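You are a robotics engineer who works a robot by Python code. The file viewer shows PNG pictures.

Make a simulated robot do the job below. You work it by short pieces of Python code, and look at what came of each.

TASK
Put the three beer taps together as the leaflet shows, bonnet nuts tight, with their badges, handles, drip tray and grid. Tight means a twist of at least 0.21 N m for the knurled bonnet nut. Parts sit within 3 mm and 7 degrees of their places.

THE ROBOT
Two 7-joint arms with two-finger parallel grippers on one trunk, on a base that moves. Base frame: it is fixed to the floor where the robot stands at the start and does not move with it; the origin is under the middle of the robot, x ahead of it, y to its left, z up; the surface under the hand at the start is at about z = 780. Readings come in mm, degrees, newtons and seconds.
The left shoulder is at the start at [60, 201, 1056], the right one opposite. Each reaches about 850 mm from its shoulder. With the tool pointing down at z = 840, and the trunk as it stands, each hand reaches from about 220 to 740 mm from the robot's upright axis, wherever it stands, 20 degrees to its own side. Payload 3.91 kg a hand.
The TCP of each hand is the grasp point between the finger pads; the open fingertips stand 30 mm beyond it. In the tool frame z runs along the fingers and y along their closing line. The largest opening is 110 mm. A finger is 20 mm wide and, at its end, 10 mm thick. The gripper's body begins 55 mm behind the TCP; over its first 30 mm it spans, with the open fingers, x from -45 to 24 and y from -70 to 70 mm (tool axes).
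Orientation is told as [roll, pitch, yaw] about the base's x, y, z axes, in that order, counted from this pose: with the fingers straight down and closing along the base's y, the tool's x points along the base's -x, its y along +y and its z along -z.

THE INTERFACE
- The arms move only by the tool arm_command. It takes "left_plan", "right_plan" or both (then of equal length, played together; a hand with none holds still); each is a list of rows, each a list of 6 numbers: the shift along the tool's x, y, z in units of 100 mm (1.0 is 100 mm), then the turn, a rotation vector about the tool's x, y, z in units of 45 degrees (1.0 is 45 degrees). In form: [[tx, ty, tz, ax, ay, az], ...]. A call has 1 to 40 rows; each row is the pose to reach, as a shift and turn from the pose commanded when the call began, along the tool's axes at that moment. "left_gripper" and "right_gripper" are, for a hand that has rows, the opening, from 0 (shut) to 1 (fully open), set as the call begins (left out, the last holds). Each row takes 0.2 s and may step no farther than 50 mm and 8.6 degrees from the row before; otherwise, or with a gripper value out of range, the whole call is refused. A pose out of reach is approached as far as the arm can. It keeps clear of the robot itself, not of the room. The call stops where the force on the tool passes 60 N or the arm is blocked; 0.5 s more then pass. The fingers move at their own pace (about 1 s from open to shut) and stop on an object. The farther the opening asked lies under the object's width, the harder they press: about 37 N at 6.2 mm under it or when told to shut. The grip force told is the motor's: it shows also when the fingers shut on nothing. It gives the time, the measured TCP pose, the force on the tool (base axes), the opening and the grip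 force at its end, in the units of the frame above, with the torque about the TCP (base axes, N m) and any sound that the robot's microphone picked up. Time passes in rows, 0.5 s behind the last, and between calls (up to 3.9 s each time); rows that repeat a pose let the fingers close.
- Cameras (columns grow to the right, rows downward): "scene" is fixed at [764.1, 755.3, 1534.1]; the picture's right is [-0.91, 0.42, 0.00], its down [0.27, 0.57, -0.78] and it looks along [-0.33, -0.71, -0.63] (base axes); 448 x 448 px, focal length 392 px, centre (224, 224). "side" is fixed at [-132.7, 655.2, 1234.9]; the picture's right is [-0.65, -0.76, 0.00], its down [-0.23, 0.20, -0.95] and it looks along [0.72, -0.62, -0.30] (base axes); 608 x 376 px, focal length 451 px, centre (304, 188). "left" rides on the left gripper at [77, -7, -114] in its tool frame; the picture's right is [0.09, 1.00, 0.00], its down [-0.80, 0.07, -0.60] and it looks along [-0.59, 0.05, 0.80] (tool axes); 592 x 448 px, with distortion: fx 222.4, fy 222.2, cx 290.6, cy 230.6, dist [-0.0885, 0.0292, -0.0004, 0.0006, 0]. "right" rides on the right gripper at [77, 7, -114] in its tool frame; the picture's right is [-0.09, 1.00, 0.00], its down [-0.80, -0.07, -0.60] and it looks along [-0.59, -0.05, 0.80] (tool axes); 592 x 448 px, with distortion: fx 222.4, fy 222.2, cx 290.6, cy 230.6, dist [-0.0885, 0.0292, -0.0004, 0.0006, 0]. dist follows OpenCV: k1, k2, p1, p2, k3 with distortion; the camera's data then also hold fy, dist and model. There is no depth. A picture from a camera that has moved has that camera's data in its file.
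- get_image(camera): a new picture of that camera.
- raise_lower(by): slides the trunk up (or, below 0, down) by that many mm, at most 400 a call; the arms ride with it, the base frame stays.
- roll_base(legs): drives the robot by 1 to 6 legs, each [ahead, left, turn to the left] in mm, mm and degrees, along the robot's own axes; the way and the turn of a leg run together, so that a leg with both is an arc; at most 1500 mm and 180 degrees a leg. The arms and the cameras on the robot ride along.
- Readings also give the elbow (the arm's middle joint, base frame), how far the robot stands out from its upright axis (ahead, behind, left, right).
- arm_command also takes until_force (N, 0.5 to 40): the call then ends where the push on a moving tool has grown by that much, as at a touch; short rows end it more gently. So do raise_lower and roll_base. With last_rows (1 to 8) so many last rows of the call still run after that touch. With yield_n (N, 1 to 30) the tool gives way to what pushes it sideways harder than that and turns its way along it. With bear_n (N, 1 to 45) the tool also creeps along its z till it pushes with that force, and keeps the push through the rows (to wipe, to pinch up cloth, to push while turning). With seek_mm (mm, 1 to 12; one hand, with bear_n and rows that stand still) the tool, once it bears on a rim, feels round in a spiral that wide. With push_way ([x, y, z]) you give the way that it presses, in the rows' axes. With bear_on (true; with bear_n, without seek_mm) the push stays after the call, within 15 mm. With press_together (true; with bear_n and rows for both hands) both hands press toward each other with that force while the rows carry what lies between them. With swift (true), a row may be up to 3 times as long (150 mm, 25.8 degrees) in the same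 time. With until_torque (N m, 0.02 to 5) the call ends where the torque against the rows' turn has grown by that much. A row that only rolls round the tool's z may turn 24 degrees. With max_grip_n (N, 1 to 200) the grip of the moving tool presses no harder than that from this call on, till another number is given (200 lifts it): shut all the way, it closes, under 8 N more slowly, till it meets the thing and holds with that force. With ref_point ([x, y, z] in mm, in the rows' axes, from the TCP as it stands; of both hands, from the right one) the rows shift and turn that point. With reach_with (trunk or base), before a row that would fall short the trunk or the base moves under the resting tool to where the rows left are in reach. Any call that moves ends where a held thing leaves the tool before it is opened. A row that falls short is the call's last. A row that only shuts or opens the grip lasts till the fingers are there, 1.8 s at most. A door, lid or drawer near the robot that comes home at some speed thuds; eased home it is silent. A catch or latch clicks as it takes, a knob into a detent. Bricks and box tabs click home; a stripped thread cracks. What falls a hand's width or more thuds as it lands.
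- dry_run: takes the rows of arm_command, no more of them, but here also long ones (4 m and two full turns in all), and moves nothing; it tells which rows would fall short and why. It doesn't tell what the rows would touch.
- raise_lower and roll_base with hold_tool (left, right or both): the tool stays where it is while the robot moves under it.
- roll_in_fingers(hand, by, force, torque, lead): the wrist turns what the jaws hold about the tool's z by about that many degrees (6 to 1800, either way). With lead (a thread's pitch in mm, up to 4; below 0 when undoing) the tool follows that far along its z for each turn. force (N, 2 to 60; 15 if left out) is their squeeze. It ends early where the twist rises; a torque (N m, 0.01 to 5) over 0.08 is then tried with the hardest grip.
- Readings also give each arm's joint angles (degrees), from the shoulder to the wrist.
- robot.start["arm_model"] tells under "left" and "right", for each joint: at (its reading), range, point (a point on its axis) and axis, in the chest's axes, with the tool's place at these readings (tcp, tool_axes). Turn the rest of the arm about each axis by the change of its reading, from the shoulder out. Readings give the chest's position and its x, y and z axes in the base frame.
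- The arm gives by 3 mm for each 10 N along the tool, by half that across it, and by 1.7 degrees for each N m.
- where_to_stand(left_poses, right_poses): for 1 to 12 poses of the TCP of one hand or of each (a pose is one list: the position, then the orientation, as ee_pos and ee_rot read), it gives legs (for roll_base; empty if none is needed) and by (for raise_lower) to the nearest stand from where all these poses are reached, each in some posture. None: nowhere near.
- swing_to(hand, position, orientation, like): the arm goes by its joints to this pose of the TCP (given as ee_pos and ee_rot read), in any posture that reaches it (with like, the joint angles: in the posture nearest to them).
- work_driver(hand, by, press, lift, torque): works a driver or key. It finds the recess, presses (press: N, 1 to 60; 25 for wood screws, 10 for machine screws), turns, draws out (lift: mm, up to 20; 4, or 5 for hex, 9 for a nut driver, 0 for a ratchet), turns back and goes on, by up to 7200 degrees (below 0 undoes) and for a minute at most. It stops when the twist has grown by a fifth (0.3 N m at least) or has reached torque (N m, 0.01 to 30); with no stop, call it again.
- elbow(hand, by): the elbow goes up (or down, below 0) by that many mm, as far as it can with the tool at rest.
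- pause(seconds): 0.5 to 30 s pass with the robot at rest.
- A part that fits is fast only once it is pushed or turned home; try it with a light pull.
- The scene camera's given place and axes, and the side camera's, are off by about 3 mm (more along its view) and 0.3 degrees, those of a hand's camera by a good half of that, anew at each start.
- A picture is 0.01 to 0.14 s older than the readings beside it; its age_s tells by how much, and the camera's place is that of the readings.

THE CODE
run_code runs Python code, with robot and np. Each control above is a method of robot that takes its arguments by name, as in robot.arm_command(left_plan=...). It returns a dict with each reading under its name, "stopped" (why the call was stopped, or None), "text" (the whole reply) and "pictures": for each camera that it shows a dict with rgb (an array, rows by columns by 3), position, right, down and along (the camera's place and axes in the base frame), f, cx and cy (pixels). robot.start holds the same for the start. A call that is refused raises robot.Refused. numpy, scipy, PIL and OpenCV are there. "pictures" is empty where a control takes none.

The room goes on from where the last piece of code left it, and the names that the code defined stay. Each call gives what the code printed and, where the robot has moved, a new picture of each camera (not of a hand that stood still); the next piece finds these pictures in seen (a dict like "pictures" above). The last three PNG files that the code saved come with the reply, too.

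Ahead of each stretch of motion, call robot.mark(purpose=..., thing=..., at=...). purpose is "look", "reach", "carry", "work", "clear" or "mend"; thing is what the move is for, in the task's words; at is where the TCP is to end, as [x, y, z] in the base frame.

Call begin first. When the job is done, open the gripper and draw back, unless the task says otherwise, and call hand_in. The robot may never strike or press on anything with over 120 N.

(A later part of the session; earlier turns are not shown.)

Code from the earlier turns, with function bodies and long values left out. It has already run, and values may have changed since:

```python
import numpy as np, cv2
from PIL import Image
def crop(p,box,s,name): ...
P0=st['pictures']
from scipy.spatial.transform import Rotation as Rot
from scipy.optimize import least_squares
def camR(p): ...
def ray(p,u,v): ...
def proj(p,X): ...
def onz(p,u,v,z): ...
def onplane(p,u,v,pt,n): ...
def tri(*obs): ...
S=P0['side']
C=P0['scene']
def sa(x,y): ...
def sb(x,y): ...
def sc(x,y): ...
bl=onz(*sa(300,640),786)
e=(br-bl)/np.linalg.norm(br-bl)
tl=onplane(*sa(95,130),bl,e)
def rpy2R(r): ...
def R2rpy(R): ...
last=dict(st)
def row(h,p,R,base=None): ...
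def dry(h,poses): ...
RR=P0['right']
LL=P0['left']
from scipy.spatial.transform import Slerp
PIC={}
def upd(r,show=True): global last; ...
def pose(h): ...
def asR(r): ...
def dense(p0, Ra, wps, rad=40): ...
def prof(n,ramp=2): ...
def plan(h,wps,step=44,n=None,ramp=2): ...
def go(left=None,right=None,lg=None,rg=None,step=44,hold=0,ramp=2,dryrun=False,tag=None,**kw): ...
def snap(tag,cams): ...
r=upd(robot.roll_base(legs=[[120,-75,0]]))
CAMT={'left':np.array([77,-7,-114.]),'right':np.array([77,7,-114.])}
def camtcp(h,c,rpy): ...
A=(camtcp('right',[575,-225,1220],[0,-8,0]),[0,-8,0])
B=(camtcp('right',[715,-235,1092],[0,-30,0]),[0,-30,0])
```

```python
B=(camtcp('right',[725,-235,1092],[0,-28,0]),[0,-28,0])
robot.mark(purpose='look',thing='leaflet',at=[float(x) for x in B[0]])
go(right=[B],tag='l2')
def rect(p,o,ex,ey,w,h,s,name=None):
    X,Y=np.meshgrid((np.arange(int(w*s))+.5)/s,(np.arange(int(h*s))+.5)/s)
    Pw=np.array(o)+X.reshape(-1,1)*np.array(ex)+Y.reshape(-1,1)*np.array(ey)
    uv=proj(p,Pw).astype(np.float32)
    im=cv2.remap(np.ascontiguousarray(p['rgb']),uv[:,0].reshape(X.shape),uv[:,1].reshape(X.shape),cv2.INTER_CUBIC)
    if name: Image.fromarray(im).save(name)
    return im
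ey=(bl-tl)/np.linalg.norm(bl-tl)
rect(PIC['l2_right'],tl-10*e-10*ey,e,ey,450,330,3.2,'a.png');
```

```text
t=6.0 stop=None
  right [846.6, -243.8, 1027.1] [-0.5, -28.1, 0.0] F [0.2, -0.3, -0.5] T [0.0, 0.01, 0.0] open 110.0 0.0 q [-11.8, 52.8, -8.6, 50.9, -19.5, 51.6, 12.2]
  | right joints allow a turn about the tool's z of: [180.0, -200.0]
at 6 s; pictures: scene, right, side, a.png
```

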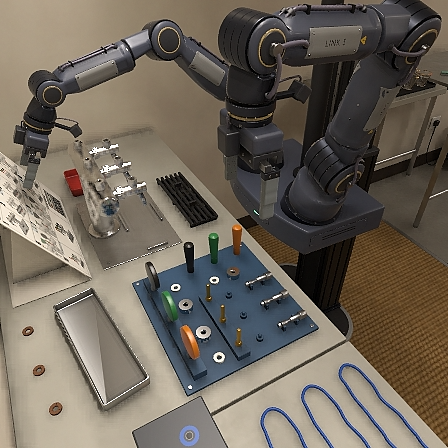

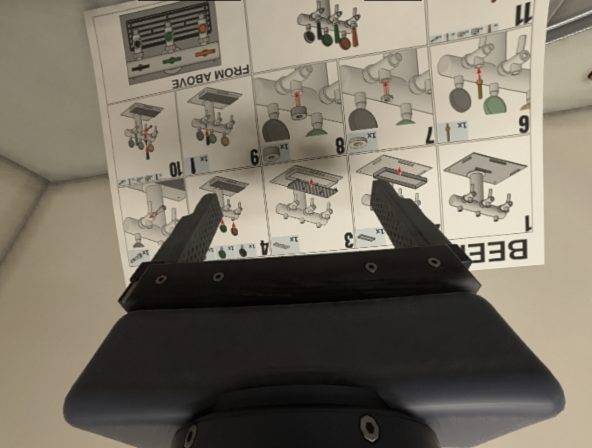

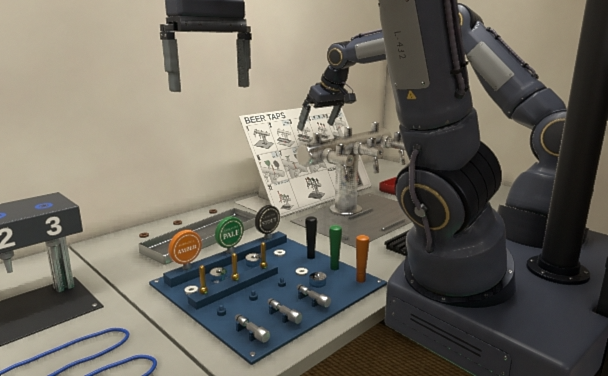

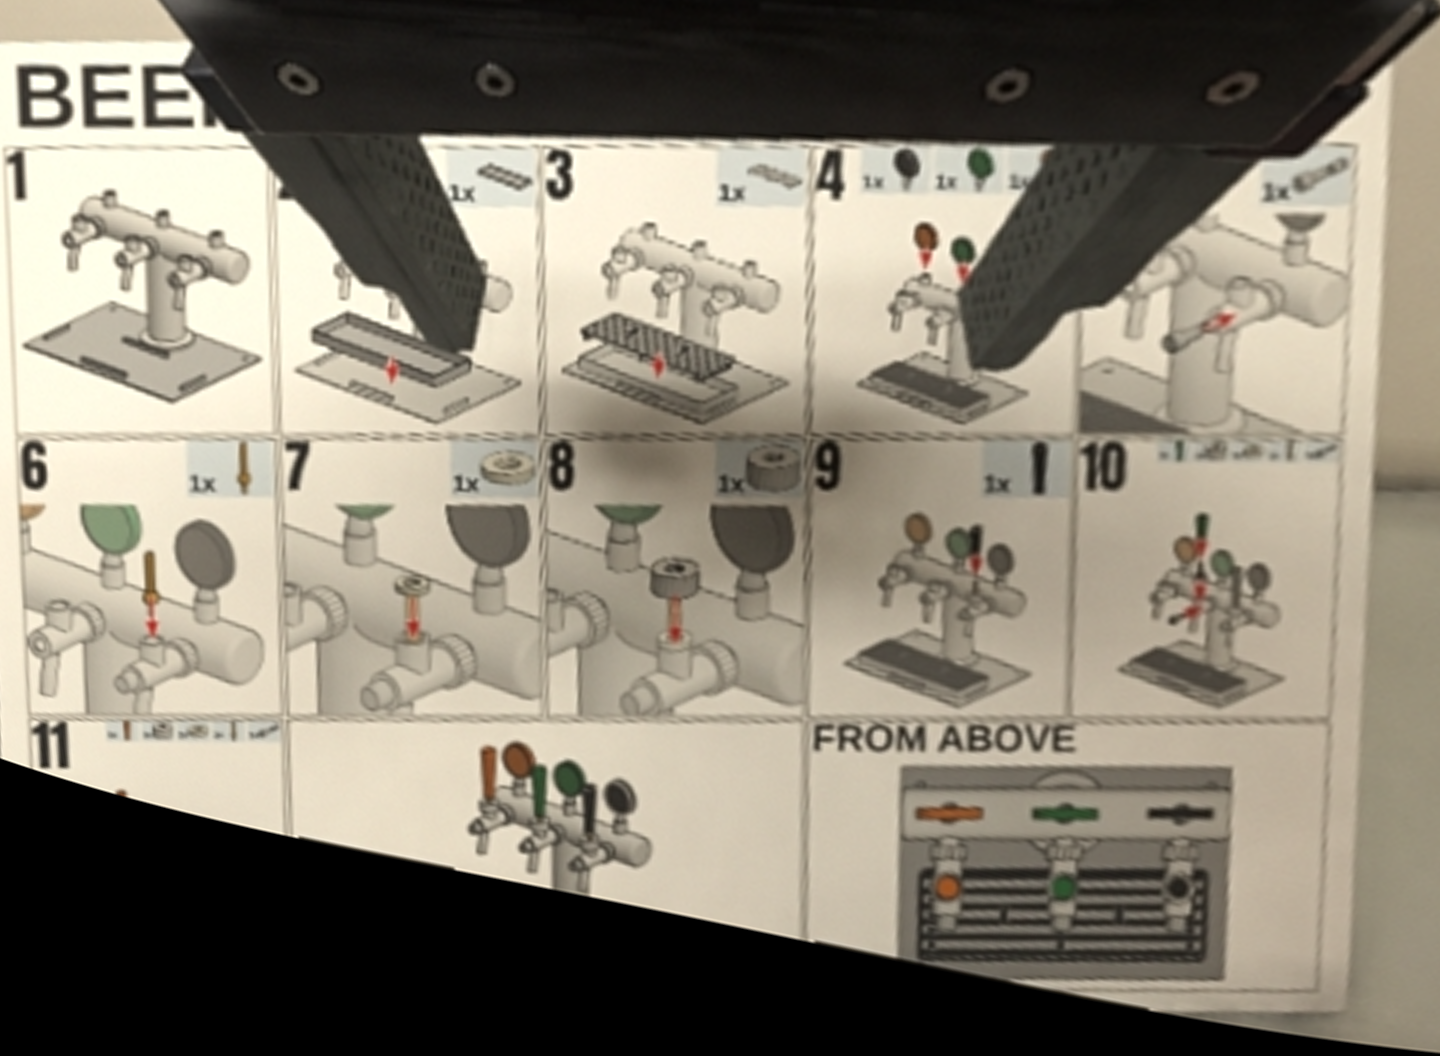

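```python
p=PIC['l2_right']
def rot180(p,box,s,name):
    x0,y0,x1,y1=box
    im=cv2.resize(np.ascontiguousarray(p['rgb'][y0:y1,x0:x1][::-1,::-1]),None,fx=s,fy=s,interpolation=cv2.INTER_LANCZOS4)
    Image.fromarray(im).save(name)
rot180(p,(245,25,540,175),5,'a.png')
rot180(p,(95,140,360,270),5.5,'b.png')
rot180(p,(100,0,380,110),5.2,'c.png')
```

```text
at 6 s; pictures: a.png, b.png, c.png
```

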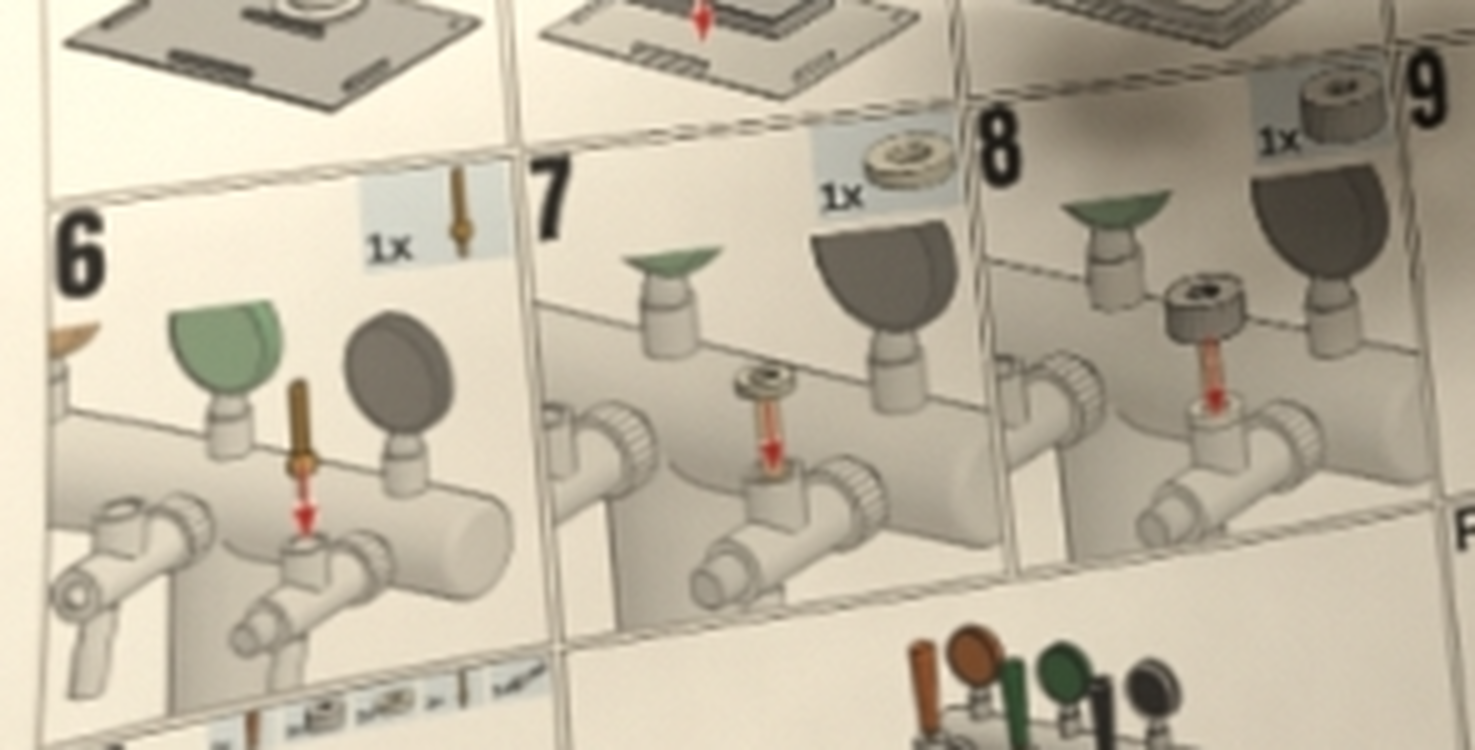

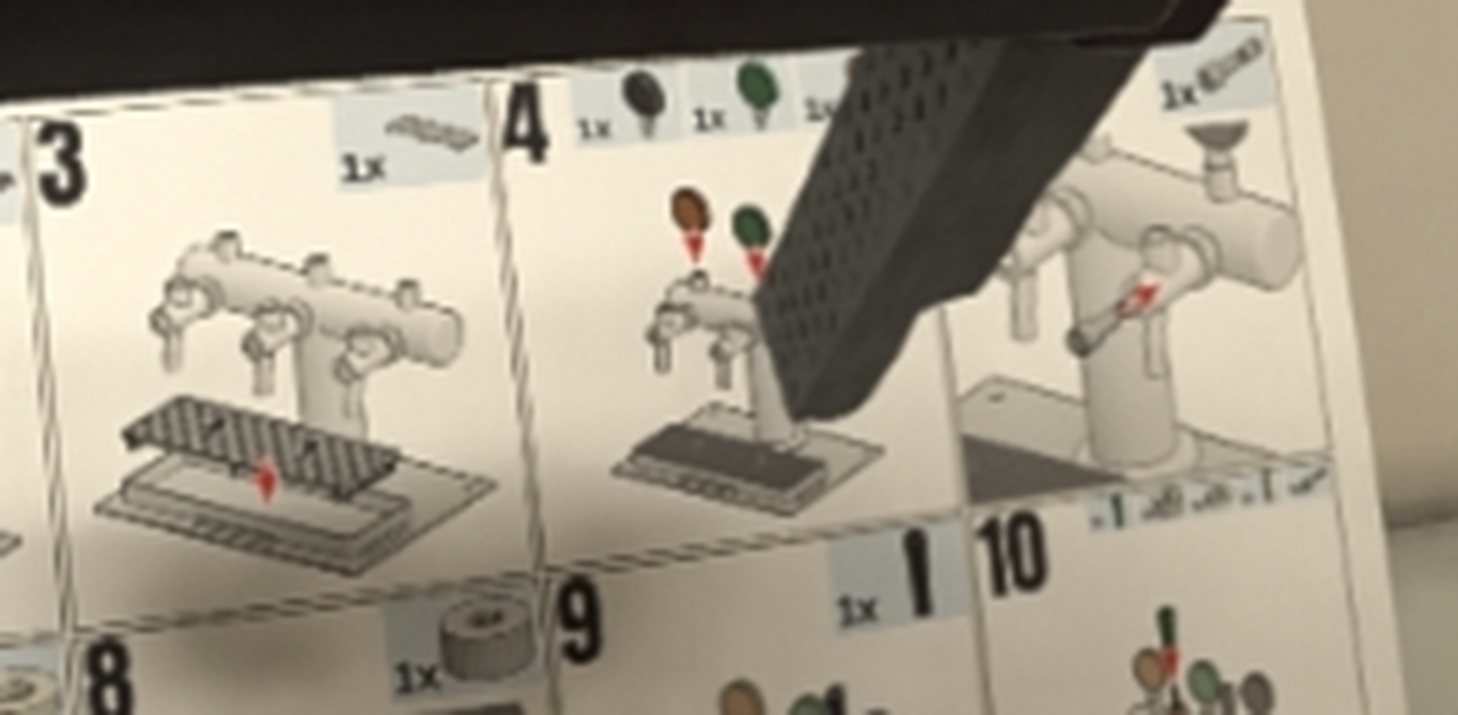

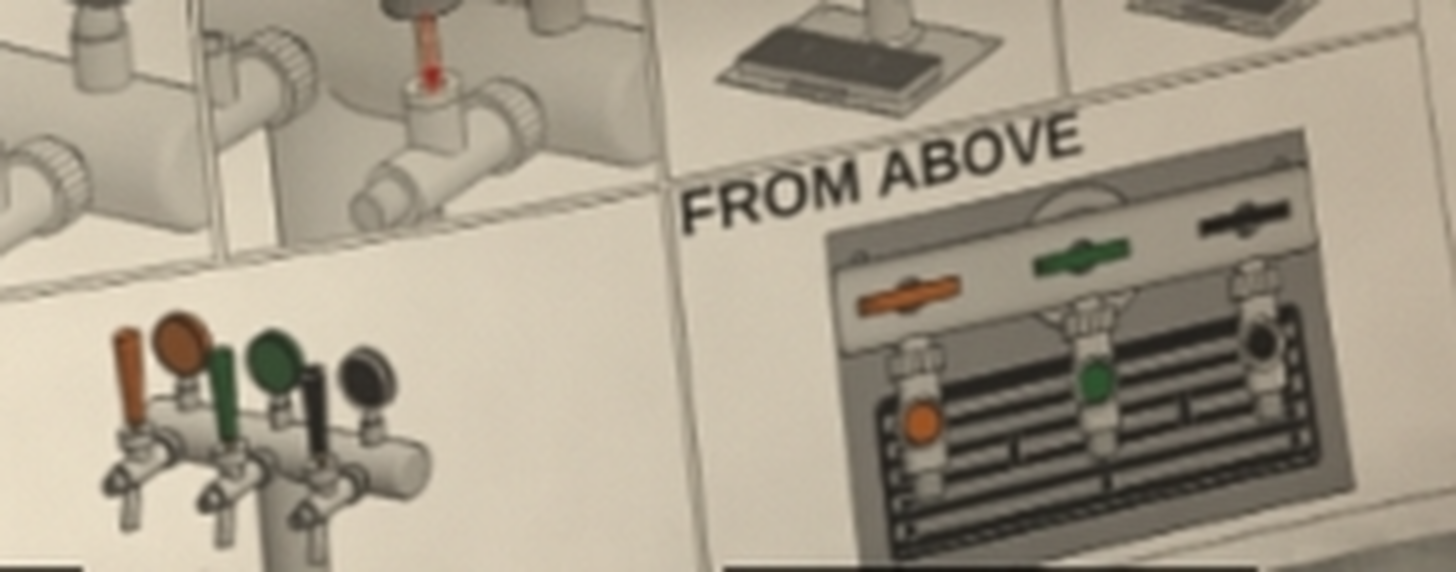

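```python
for c in P0: PIC['s_'+c]=P0[c]
YAW=3.5
ea=np.array([np.cos(np.radians(YAW)),np.sin(np.radians(YAW)),0]); eb=np.array([-ea[1],ea[0],0]); ez=np.array([0,0,1.])
def ortho(p,c,z,w,h,s,g=20,name=None,yaw=0,gain=1.0):
    # view from above: up = +x (turned by yaw), left = +y ; labels in the turned frame
    a=np.array([np.cos(np.radians(yaw)),np.sin(np.radians(yaw)),0]); b=np.array([-a[1],a[0],0])
    ca,cb=c
    o=a*(ca+h/2)+b*(cb+w/2)+ez*z
    im=rect(p,o,-b,-a,w,h,s)
    im=np.clip(im.astype(float)*gain,0,255).astype(np.uint8)
    ov=im.copy()
    if g:
        for x in np.arange(np.ceil((ca-h/2)/g)*g,ca+h/2,g):
            v=int(round((ca+h/2-x)*s-.5)); cv2.line(ov,(0,v),(im.shape[1],v),(0,255,255),1)
        for y in np.arange(np.ceil((cb-w/2)/g)*g,cb+w/2,g):
            u=int(round((cb+w/2-y)*s-.5)); cv2.line(ov,(u,0),(u,im.shape[0]),(0,255,255),1)
        im=cv2.addWeighted(im,.75,ov,.25,0)
        for x in np.arange(np.ceil((ca-h/2)/g)*g,ca+h/2,g):
            cv2.putText(im,'%g'%x,(2,int((ca+h/2-x)*s)+4),0,.42,(255,0,0),1,cv2.LINE_AA)
        for y in np.arange(np.ceil((cb-w/2)/g)*g,cb+w/2,g):
            cv2.putText(im,'%g'%y,(int((cb+w/2-y)*s)-14,12),0,.42,(255,0,0),1,cv2.LINE_AA)
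    if name: Image.fromarray(im).save(name)
    return im
def save(ims,name,axis=1):
    if not isinstance(ims,list): ims=[ims]
    m=max(i.shape[1-axis] for i in ims); o=[]
    for i in ims:
        pad=[(0,0),(0,0),(0,0)]; pad[1-axis]=(0,m-i.shape[1-axis]); pad[axis]=(0,4); o.append(np.pad(i,pad))
    Image.fromarray(np.concatenate(o,axis)).save(name)
ortho(PIC['b1_right'],(550,-250),793,400,420,2.8,name='a.png',yaw=YAW)
ortho(PIC['l1_right'],(640,-250),793,400,260,2.8,name='b.png',yaw=YAW)
ortho(PIC['s_left'],(550,-200),793,400,420,2.8,name='c.png',yaw=YAW)
```

```text
at 6 s; pictures: a.png, b.png, c.png
```

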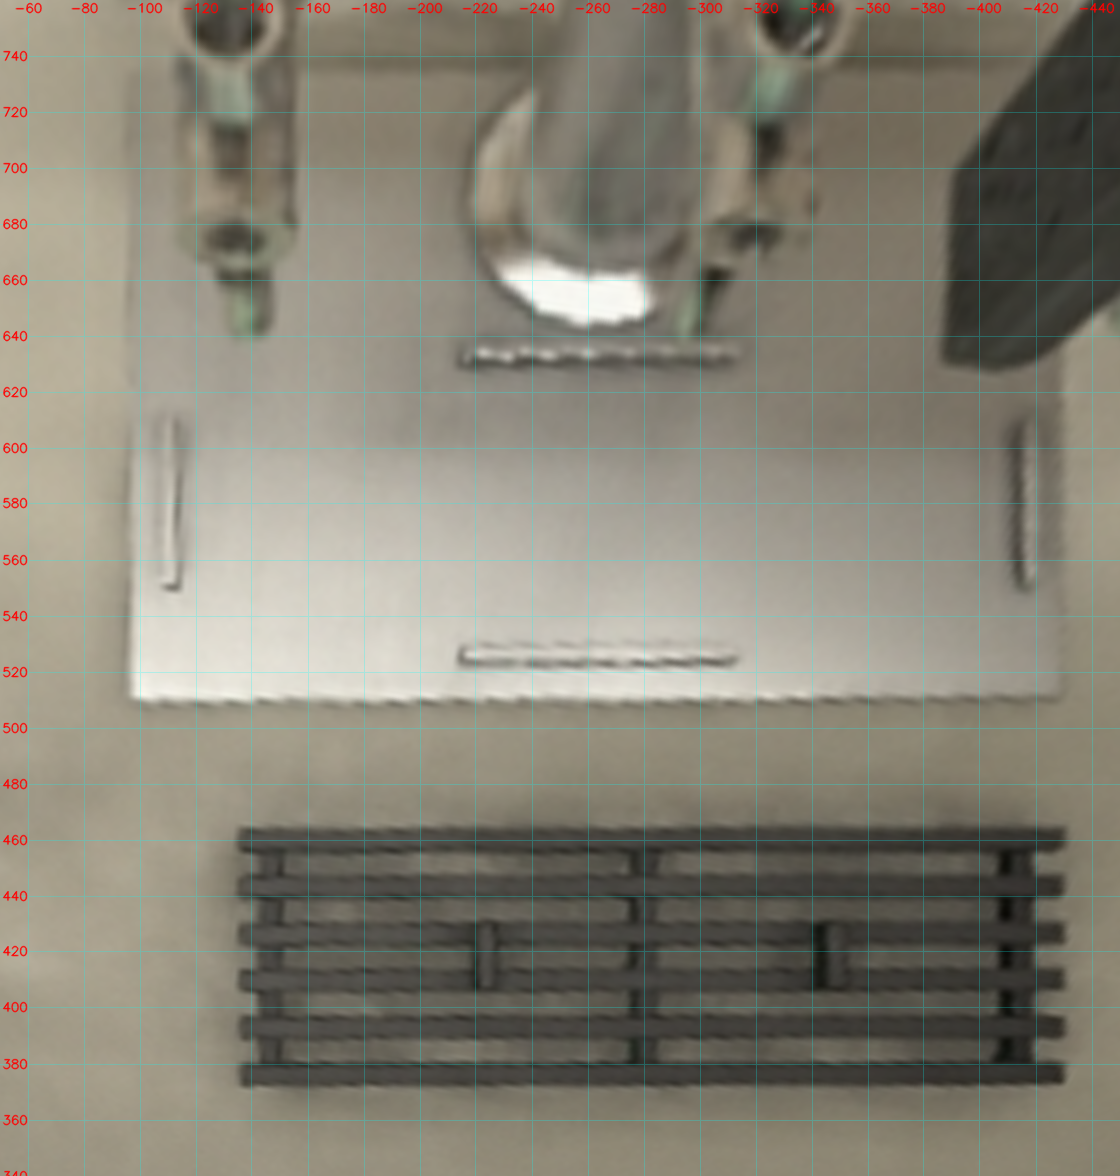

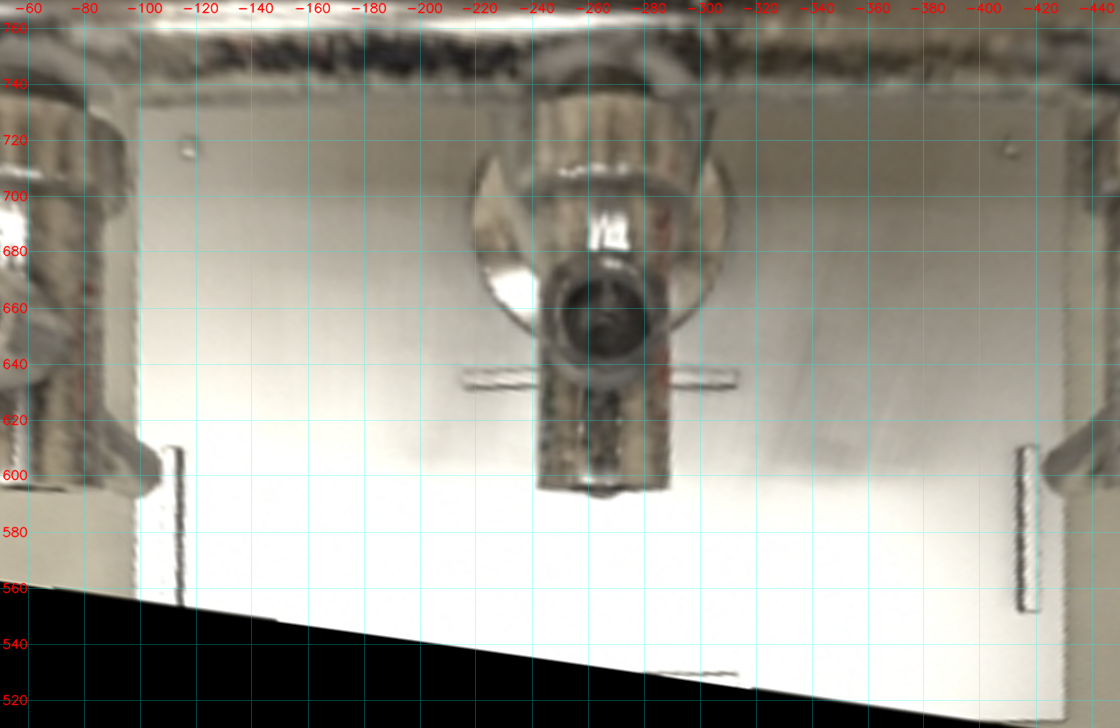

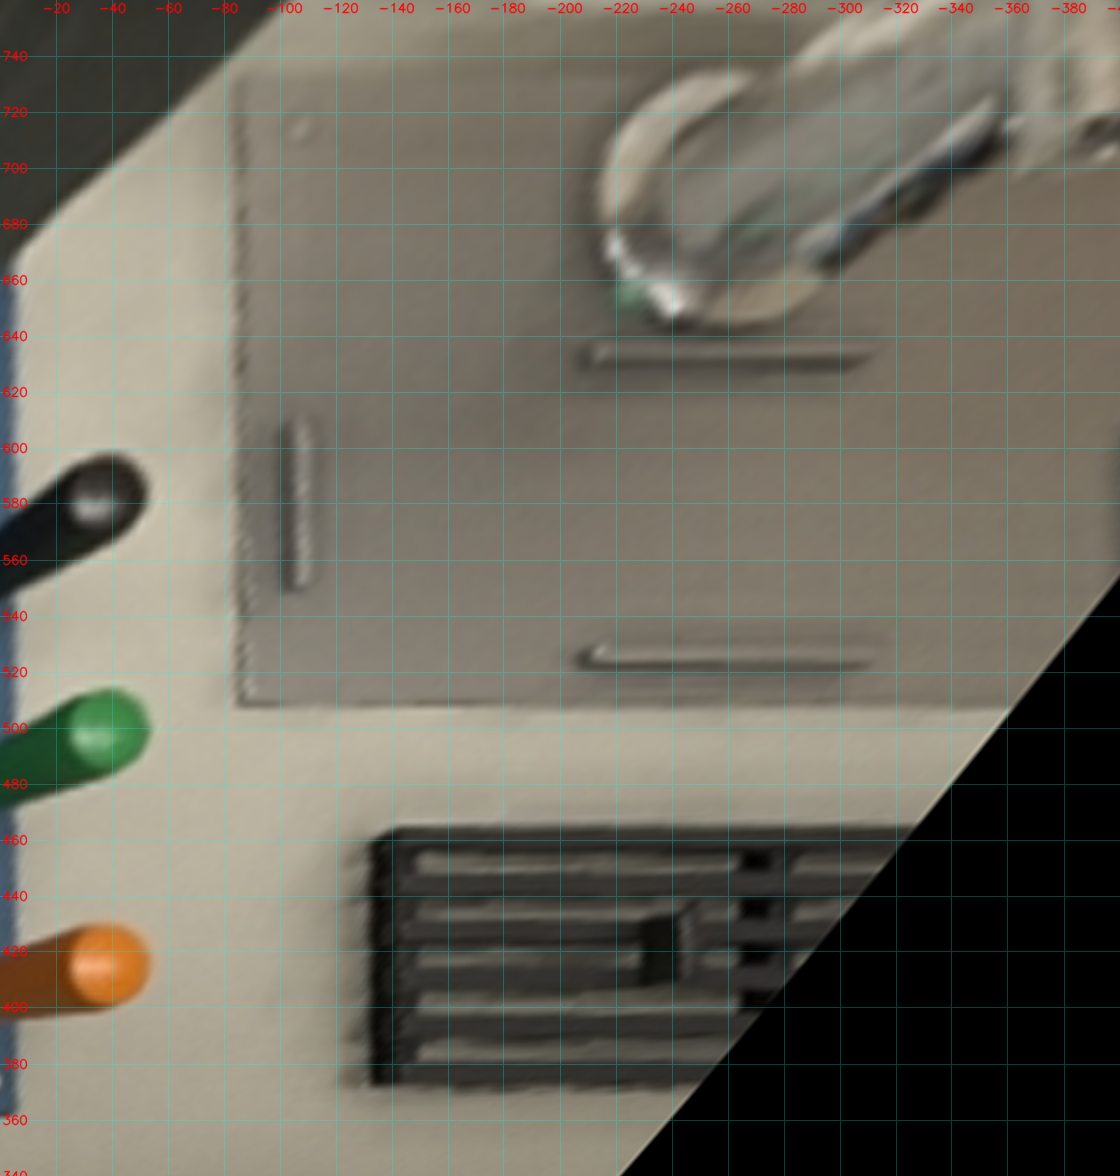

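```python
ortho(PIC['b1_left'],(520,165),784,380,360,3,name='a.png',yaw=YAW)
ortho(PIC['b1_right'],(520,165),784,380,360,3,name='b.png',yaw=YAW)
save([ortho(PIC[k],(820,140),800,360,170,2.6,yaw=YAW) for k in('b1_left','l1_right','s_scene')],'c.png',0)
```

```text
at 6 s; pictures: a.png, b.png, c.png
```

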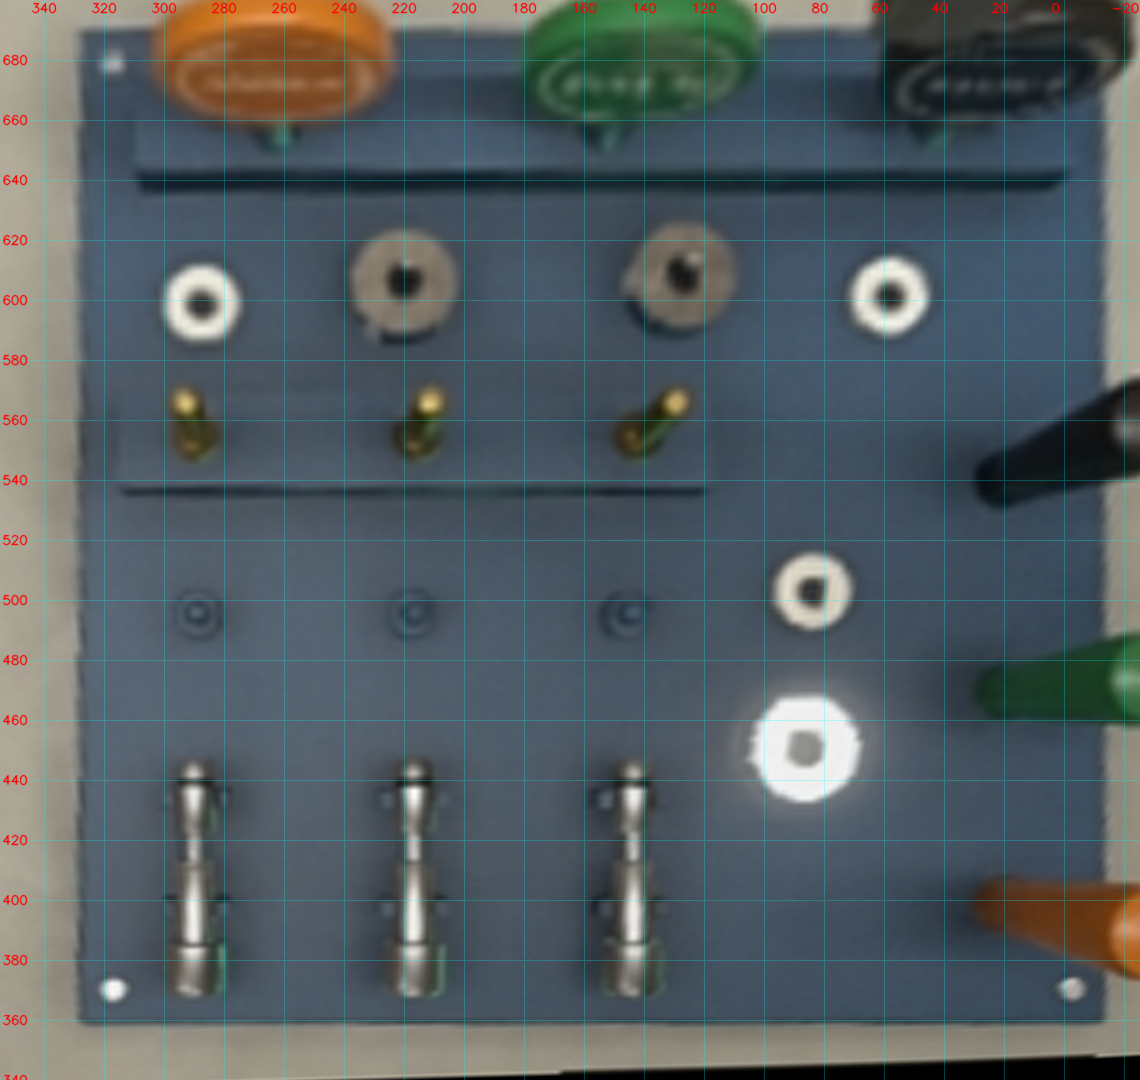

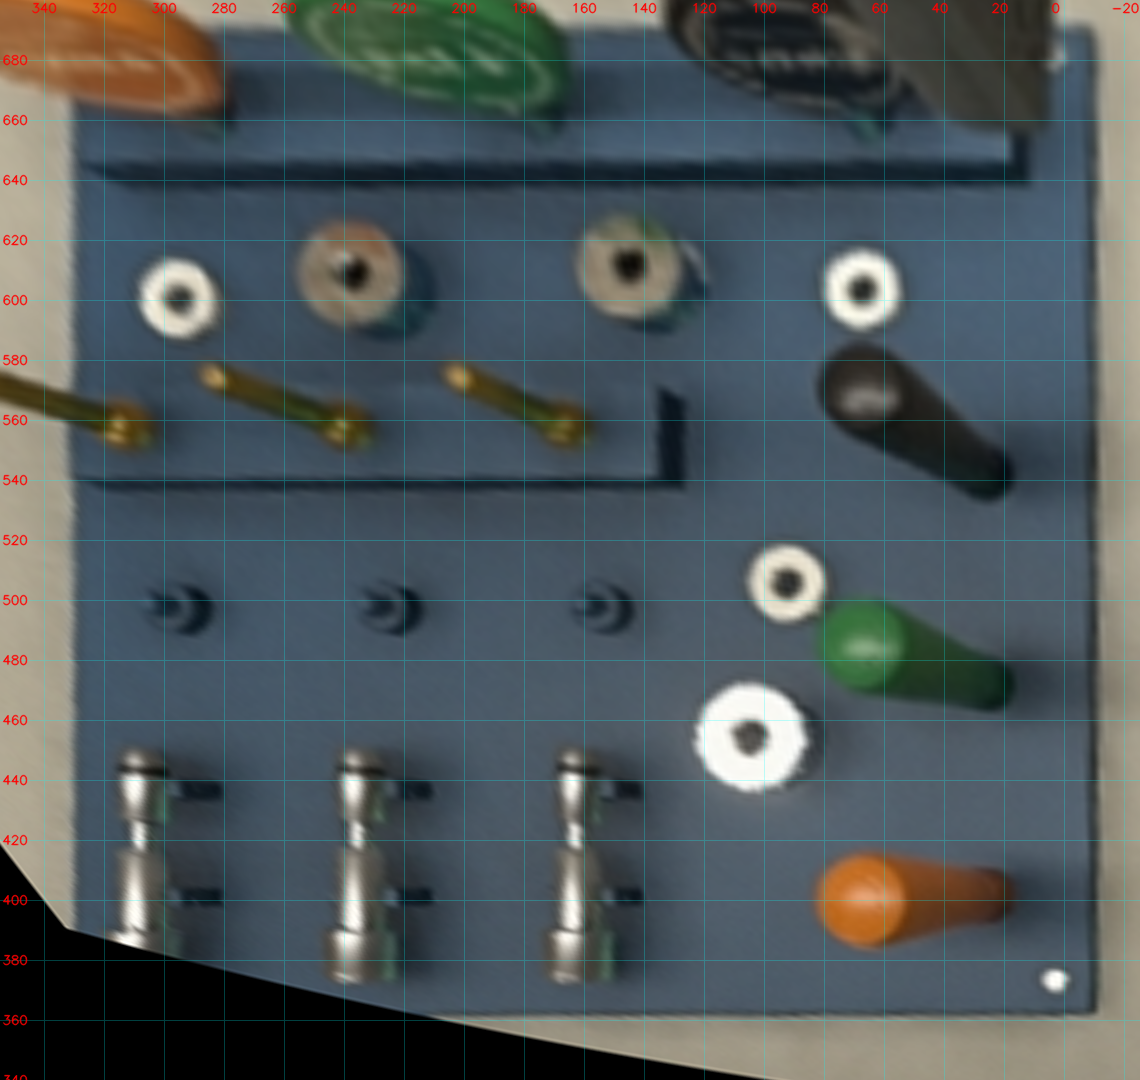

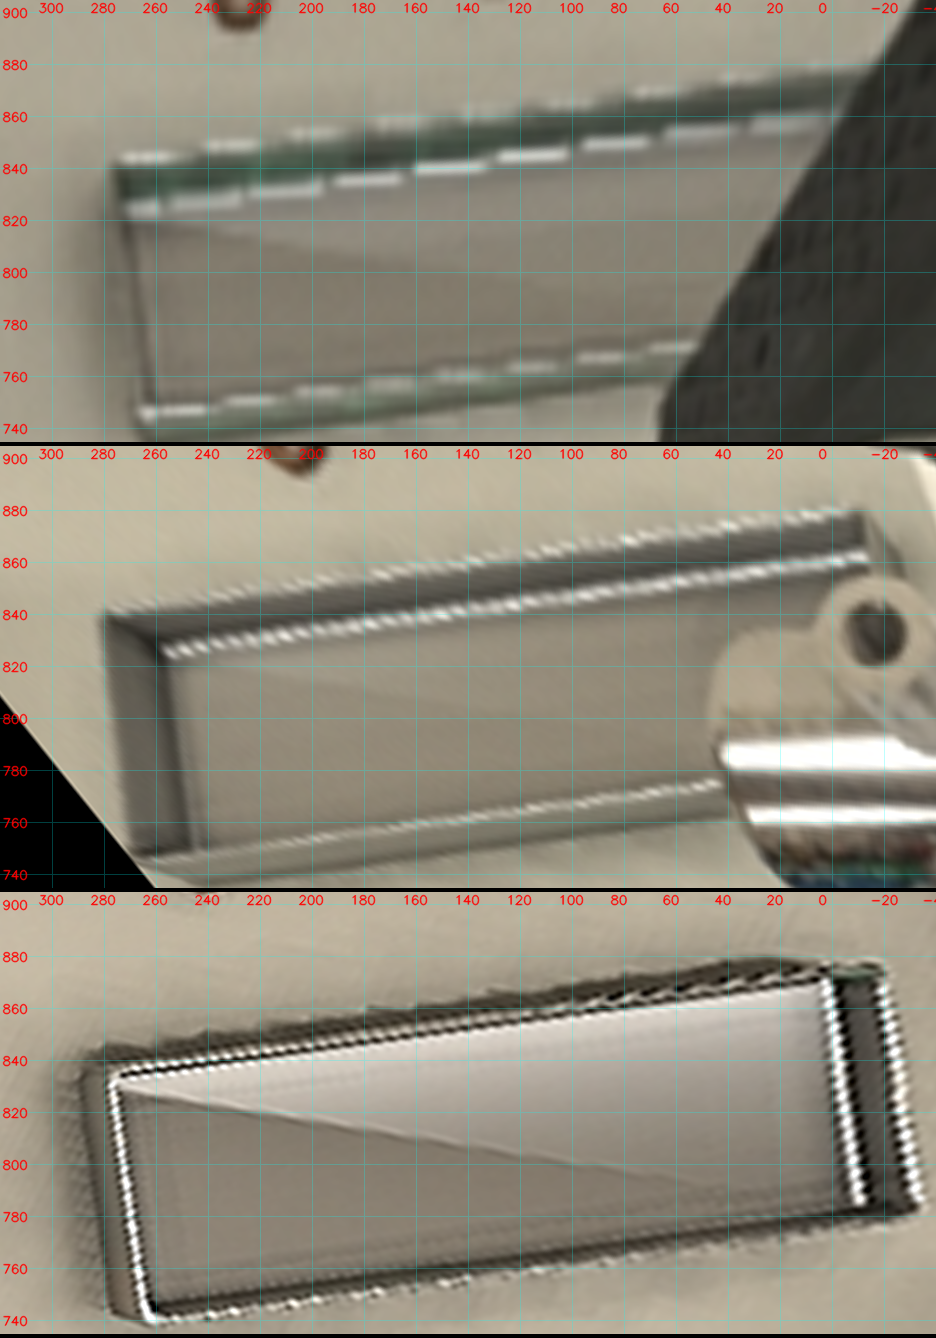

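```python
from scipy import ndimage as ndi
from scipy.optimize import minimize
def T2B(a,b,z): return ea*a+eb*b+ez*z
def B2T(X): X=np.array(X,float); return np.array([X@ea,X@eb,X[2]])
def gray(p):
    if 'g' not in p: p['g']=p['rgb'].astype(float).mean(2)
    return p['g']
def samp(p,X,img=None):
    uv=proj(p,X); return ndi.map_coordinates(gray(p) if img is None else img,[uv[:,1],uv[:,0]],order=1,mode='nearest')
def circ(p,X,r,sgn,srch=6,d=None,e1=(1,0,0),e2=(0,1,0),fitr=False,img=None):
    # centre of a circle edge of radius r (sgn=+1: brighter inside) in the plane through X
    X=np.array(X,float); e1=np.array(e1,float); e2=np.array(e2,float)
    if d is None: d=0.8*np.linalg.norm(X-p['position'])/p['f']
    t=np.linspace(0,2*np.pi,48,endpoint=False); U=np.outer(np.cos(t),e1)+np.outer(np.sin(t),e2)
    def sc_(v):
        rr=v[2] if len(v)>2 else r; c=X+v[0]*e1+v[1]*e2
        g=sgn*(samp(p,c+(rr-d)*U,img)-samp(p,c+(rr+d)*U,img)); return -np.mean(np.sign(g)*np.abs(g)**.7)
    G=np.arange(-srch,srch+.01,max(srch/8,.5)); b=min(((sc_((i,j)),i,j) for i in G for j in G))
    x0=np.array([b[1],b[2]]+([r] if fitr else []),float)
    o=minimize(sc_,x0,method='Nelder-Mead',options=dict(xatol=.02,fatol=1e-3,initial_simplex=np.vstack([x0,x0+.5*np.eye(len(x0))])))
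    c=X+o.x[0]*e1+o.x[1]*e2
    return c,proj(p,c)[0],-o.fun,(o.x[2] if fitr else r)
FE={'s1':(T2B(371,317,788),4,1),'s2':(T2B(372,0,788),4,1),'s3':(T2B(679,317,788),3.5,1),'s4':(T2B(680,0,788),3.5,1),
    'w1':(T2B(599,288,790),12.5,1),'w2':(T2B(601,61,790),12.5,1),'w3':(T2B(504,87,790),12.5,1),
    'n1':(T2B(605,222,804),5.5,-1),'n2':(T2B(606,133,804),5.5,-1),'n3':(T2B(452,91,804),5.5,-1)}
OBS=[];tiles=[]
for k in('s_left','s_right','b1_left','b1_right','l1_right','s_scene','s_side'):
    p=PIC[k];rowt=[]
    for n,(X,r,sg) in FE.items():
        u=proj(p,X)[0];H,W=gray(p).shape
        t=np.zeros((120,120,3),np.uint8)
        if 12<u[0]<W-12 and 12<u[1]<H-12:
            c,uv,q,_=circ(p,X,r,sg,srch=7 if 'dist' in p else 12)
            t=rect(p,c+[24,24,0],[0,-1,0],[-1,0,0],48,48,2.5); cv2.circle(t,(60,60),int(r*2.5),(255,0,0),1)
            OBS.append([k,n,uv,q])
        cv2.putText(t,k+n,(0,10),0,.35,(255,255,0)); rowt.append(t)
    tiles.append(np.concatenate(rowt,1))
save(tiles,'a.png',0)
```

```text
at 6 s; pictures: a.png
```

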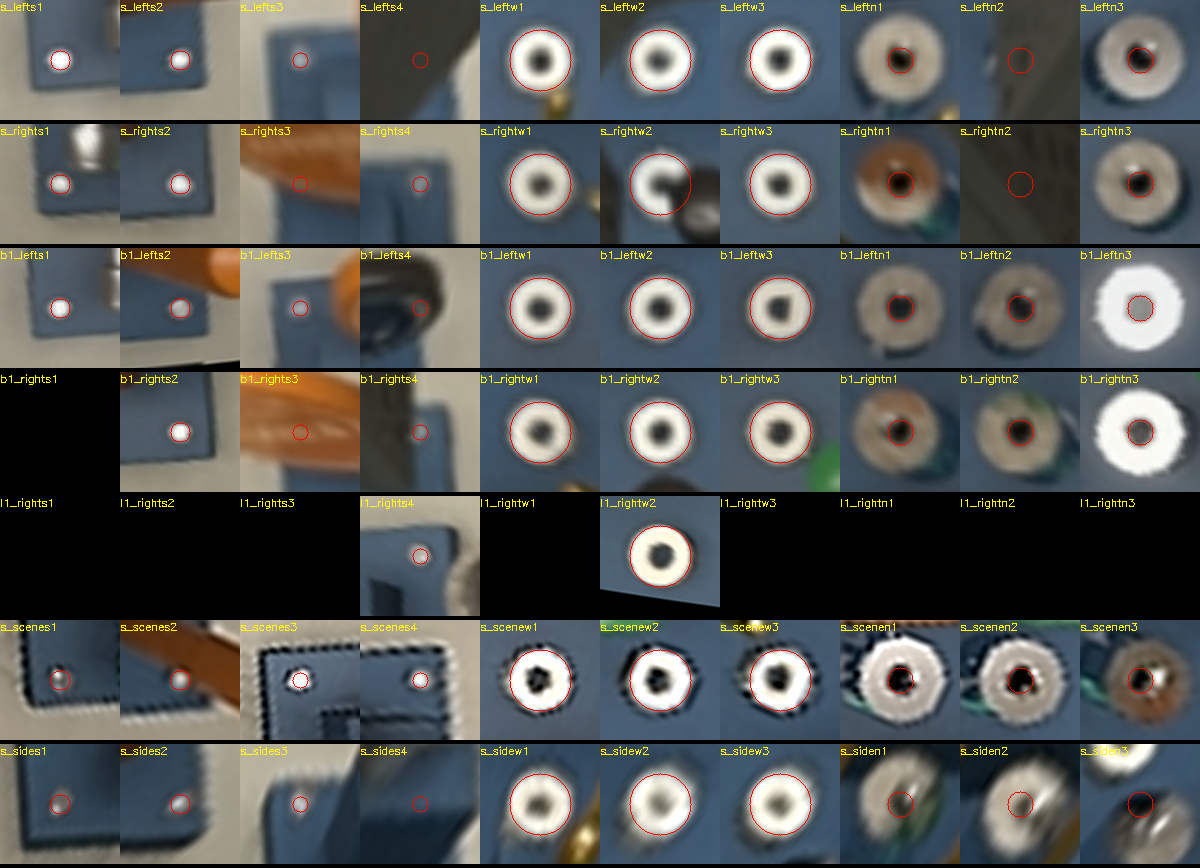

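```python
bad={('s_left','s4'),('s_left','n2'),('s_right','s3'),('s_right','n2'),('s_right','w2'),('b1_left','s4'),('b1_right','s3'),('b1_right','s4'),('s_side','s4'),('s_side','n1'),('s_side','n2'),('s_side','n3'),('s_scene','n3')}
OBS=[o[:3]+[0.3] for o in OBS if (o[0],o[1]) not in bad]
PTS={n:v[0].copy() for n,v in FE.items()}
CAL={c:np.zeros(6) for c in('left','right','scene','side')}
def corr(p,x):
    q=dict(p); Rm=camR(p); q['position']=np.array(p['position'])+Rm.T@x[:3]
    Rn=Rot.from_rotvec(np.radians(x[3:])).as_matrix()@Rm; q['right'],q['down'],q['along']=Rn
    return q
def cp(k):
    gray(PIC[k]); return corr(PIC[k],CAL[k.split('_')[-1]])
EXTRA=[]
def BA(verbose=True):
    names=sorted({o[1] for o in OBS}); cams=list(CAL); pk=sorted({o[0] for o in OBS if 'dist' in PIC[o[0]]})
    x0=np.r_[np.concatenate([CAL[c] for c in cams]),np.concatenate([PTS[n] for n in names]),np.zeros(6*len(pk))]
    byp={}
    for o in OBS: byp.setdefault(o[0],[]).append(o)
    def res(x,rep=False):
        cal={c:x[6*i:6*i+6] for i,c in enumerate(cams)}; pts={n:x[24+3*i:27+3*i] for i,n in enumerate(names)}
        b=24+3*len(names); pe={k:x[b+6*i:b+6*i+6] for i,k in enumerate(pk)}; r=[]
        for k,ol in byp.items():
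            q=corr(PIC[k],cal[k.split('_')[-1]]+pe.get(k,0))
            d=proj(q,[pts[o[1]] for o in ol])-np.array([o[2] for o in ol])
            if rep: print(k,' '.join('%s(%.1f,%.1f)'%(o[1],*e_) for o,e_ in zip(ol,d)),pe.get(k,''))
            r+=list((d/np.array([o[3] for o in ol])[:,None]).ravel())
        for c in cams: r+=list(cal[c]/(np.array([1.5,1.5,2.5,.17,.17,.17]) if c in('left','right') else np.array([3,3,6,.3,.3,.3])))
        for k in pk: r+=list(pe[k]/np.array([.3,.3,.3,.06,.06,.06]))
        for f in EXTRA: r+=list(f(cal,pts))
        return np.array(r)
    o=least_squares(res,x0,loss='soft_l1',f_scale=2)
    for i,c in enumerate(cams): CAL[c]=o.x[6*i:6*i+6]
    sd=np.sqrt(np.diag(np.linalg.pinv(o.jac.T@o.jac)))
    for i,n in enumerate(names): PTS[n]=o.x[24+3*i:27+3*i]
    if verbose:
        res(o.x,True)
        for i,c in enumerate(cams): print(c,CAL[c],sd[6*i:6*i+6])
        for i,n in enumerate(names): print(n,B2T(PTS[n]),sd[24+3*i:27+3*i])
BA()
save([ortho(cp(k),(625,-263),1000,330,150,3.6,g=10,yaw=YAW) for k in('l1_right','b1_right')],'a.png',0)
save([ortho(cp(k),(625,-263),1000,330,150,3.6,g=10,yaw=YAW) for k in('s_scene','b1_left')],'b.png',0)
```

```text
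s_left s1(-0.0,-0.3) s2(0.3,0.0) s3(0.1,0.3) w1(-0.1,-0.2) w2(-0.2,-0.0) w3(-0.2,-0.1) n1(-0.1,-0.3) n3(-0.1,0.2) [-0.18 -0.11 -0.09 -0.04  0.08  0.01]
s_right s1(-0.0,0.0) s2(-0.1,0.0) s4(0.2,-0.1) w1(0.2,0.1) w3(0.0,0.0) n1(-0.1,0.1) n3(0.2,0.1) [ 0.12  0.12 -0.01  0.04 -0.06 -0.03]
b1_left s1(0.1,0.0) s2(-0.0,-0.0) s3(-0.1,-0.0) w1(0.1,-0.1) w2(0.1,0.1) w3(-0.0,0.1) n1(0.1,-0.1) n2(-0.0,0.2) n3(0.1,0.1) [ 0.19  0.1   0.09  0.05 -0.08 -0.01]
b1_right s2(0.0,0.0) w1(-0.1,0.1) w2(-0.1,0.0) w3(0.1,-0.1) n1(0.2,0.1) n2(-0.1,-0.1) n3(-0.2,-0.3) [-0.09 -0.1  -0.03 -0.03  0.02  0.02]
l1_right s4(-0.1,0.1) w2(-0.0,-0.1) [-0.04 -0.01  0.02  0.    0.01  0.01]
s_scene s1(-0.2,0.1) s2(0.1,-0.2) s3(0.1,0.1) s4(0.0,-0.1) w1(-0.0,-0.1) w2(0.0,0.0) w3(-0.0,0.1) n1(-0.1,0.0) n2(0.2,0.0) 
s_side s1(-0.0,-0.1) s2(0.1,-0.0) s3(0.2,0.0) w1(-0.2,0.1) w2(-0.1,-0.0) w3(0.0,0.1) 
left [ 0.14 -0.35  0.11  0.04 -0.03 -0.01] [1.28 1.26 1.75 0.14 0.13 0.11]
right [-0.17  0.27 -1.99  0.07 -0.14  0.  ] [1.33 1.27 1.82 0.13 0.13 0.11]
scene [-0.61  2.55  3.46  0.06  0.05 -0.21] [2.39 2.65 2.66 0.16 0.14 0.17]
side [-0.17 -0.73  2.26  0.02 -0.15  0.08] [2.07 2.36 2.67 0.15 0.13 0.17]
n1 [600.04 223.69 804.63] [1.7  1.53 2.11]
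n2 [602.49 134.33 805.04] [1.72 1.54 2.16]
n3 [451.02  95.01 805.02] [1.63 1.46 2.14]
s1 [371.86 317.62 790.25] [1.64 1.53 2.04]
s2 [372.72   2.41 789.95] [1.65 1.48 2.16]
s3 [676.63 317.78 790.2 ] [1.8  1.66 2.21]
s4 [676.99   2.89 790.19] [1.81 1.61 2.23]
w1 [596.08 288.76 795.07] [1.71 1.57 2.1 ]
w2 [599.12  64.47 795.07] [1.7  1.51 2.08]
w3 [502.83  89.07 794.93] [1.65 1.47 2.11]
at 6 s; pictures: a.png, b.png
```

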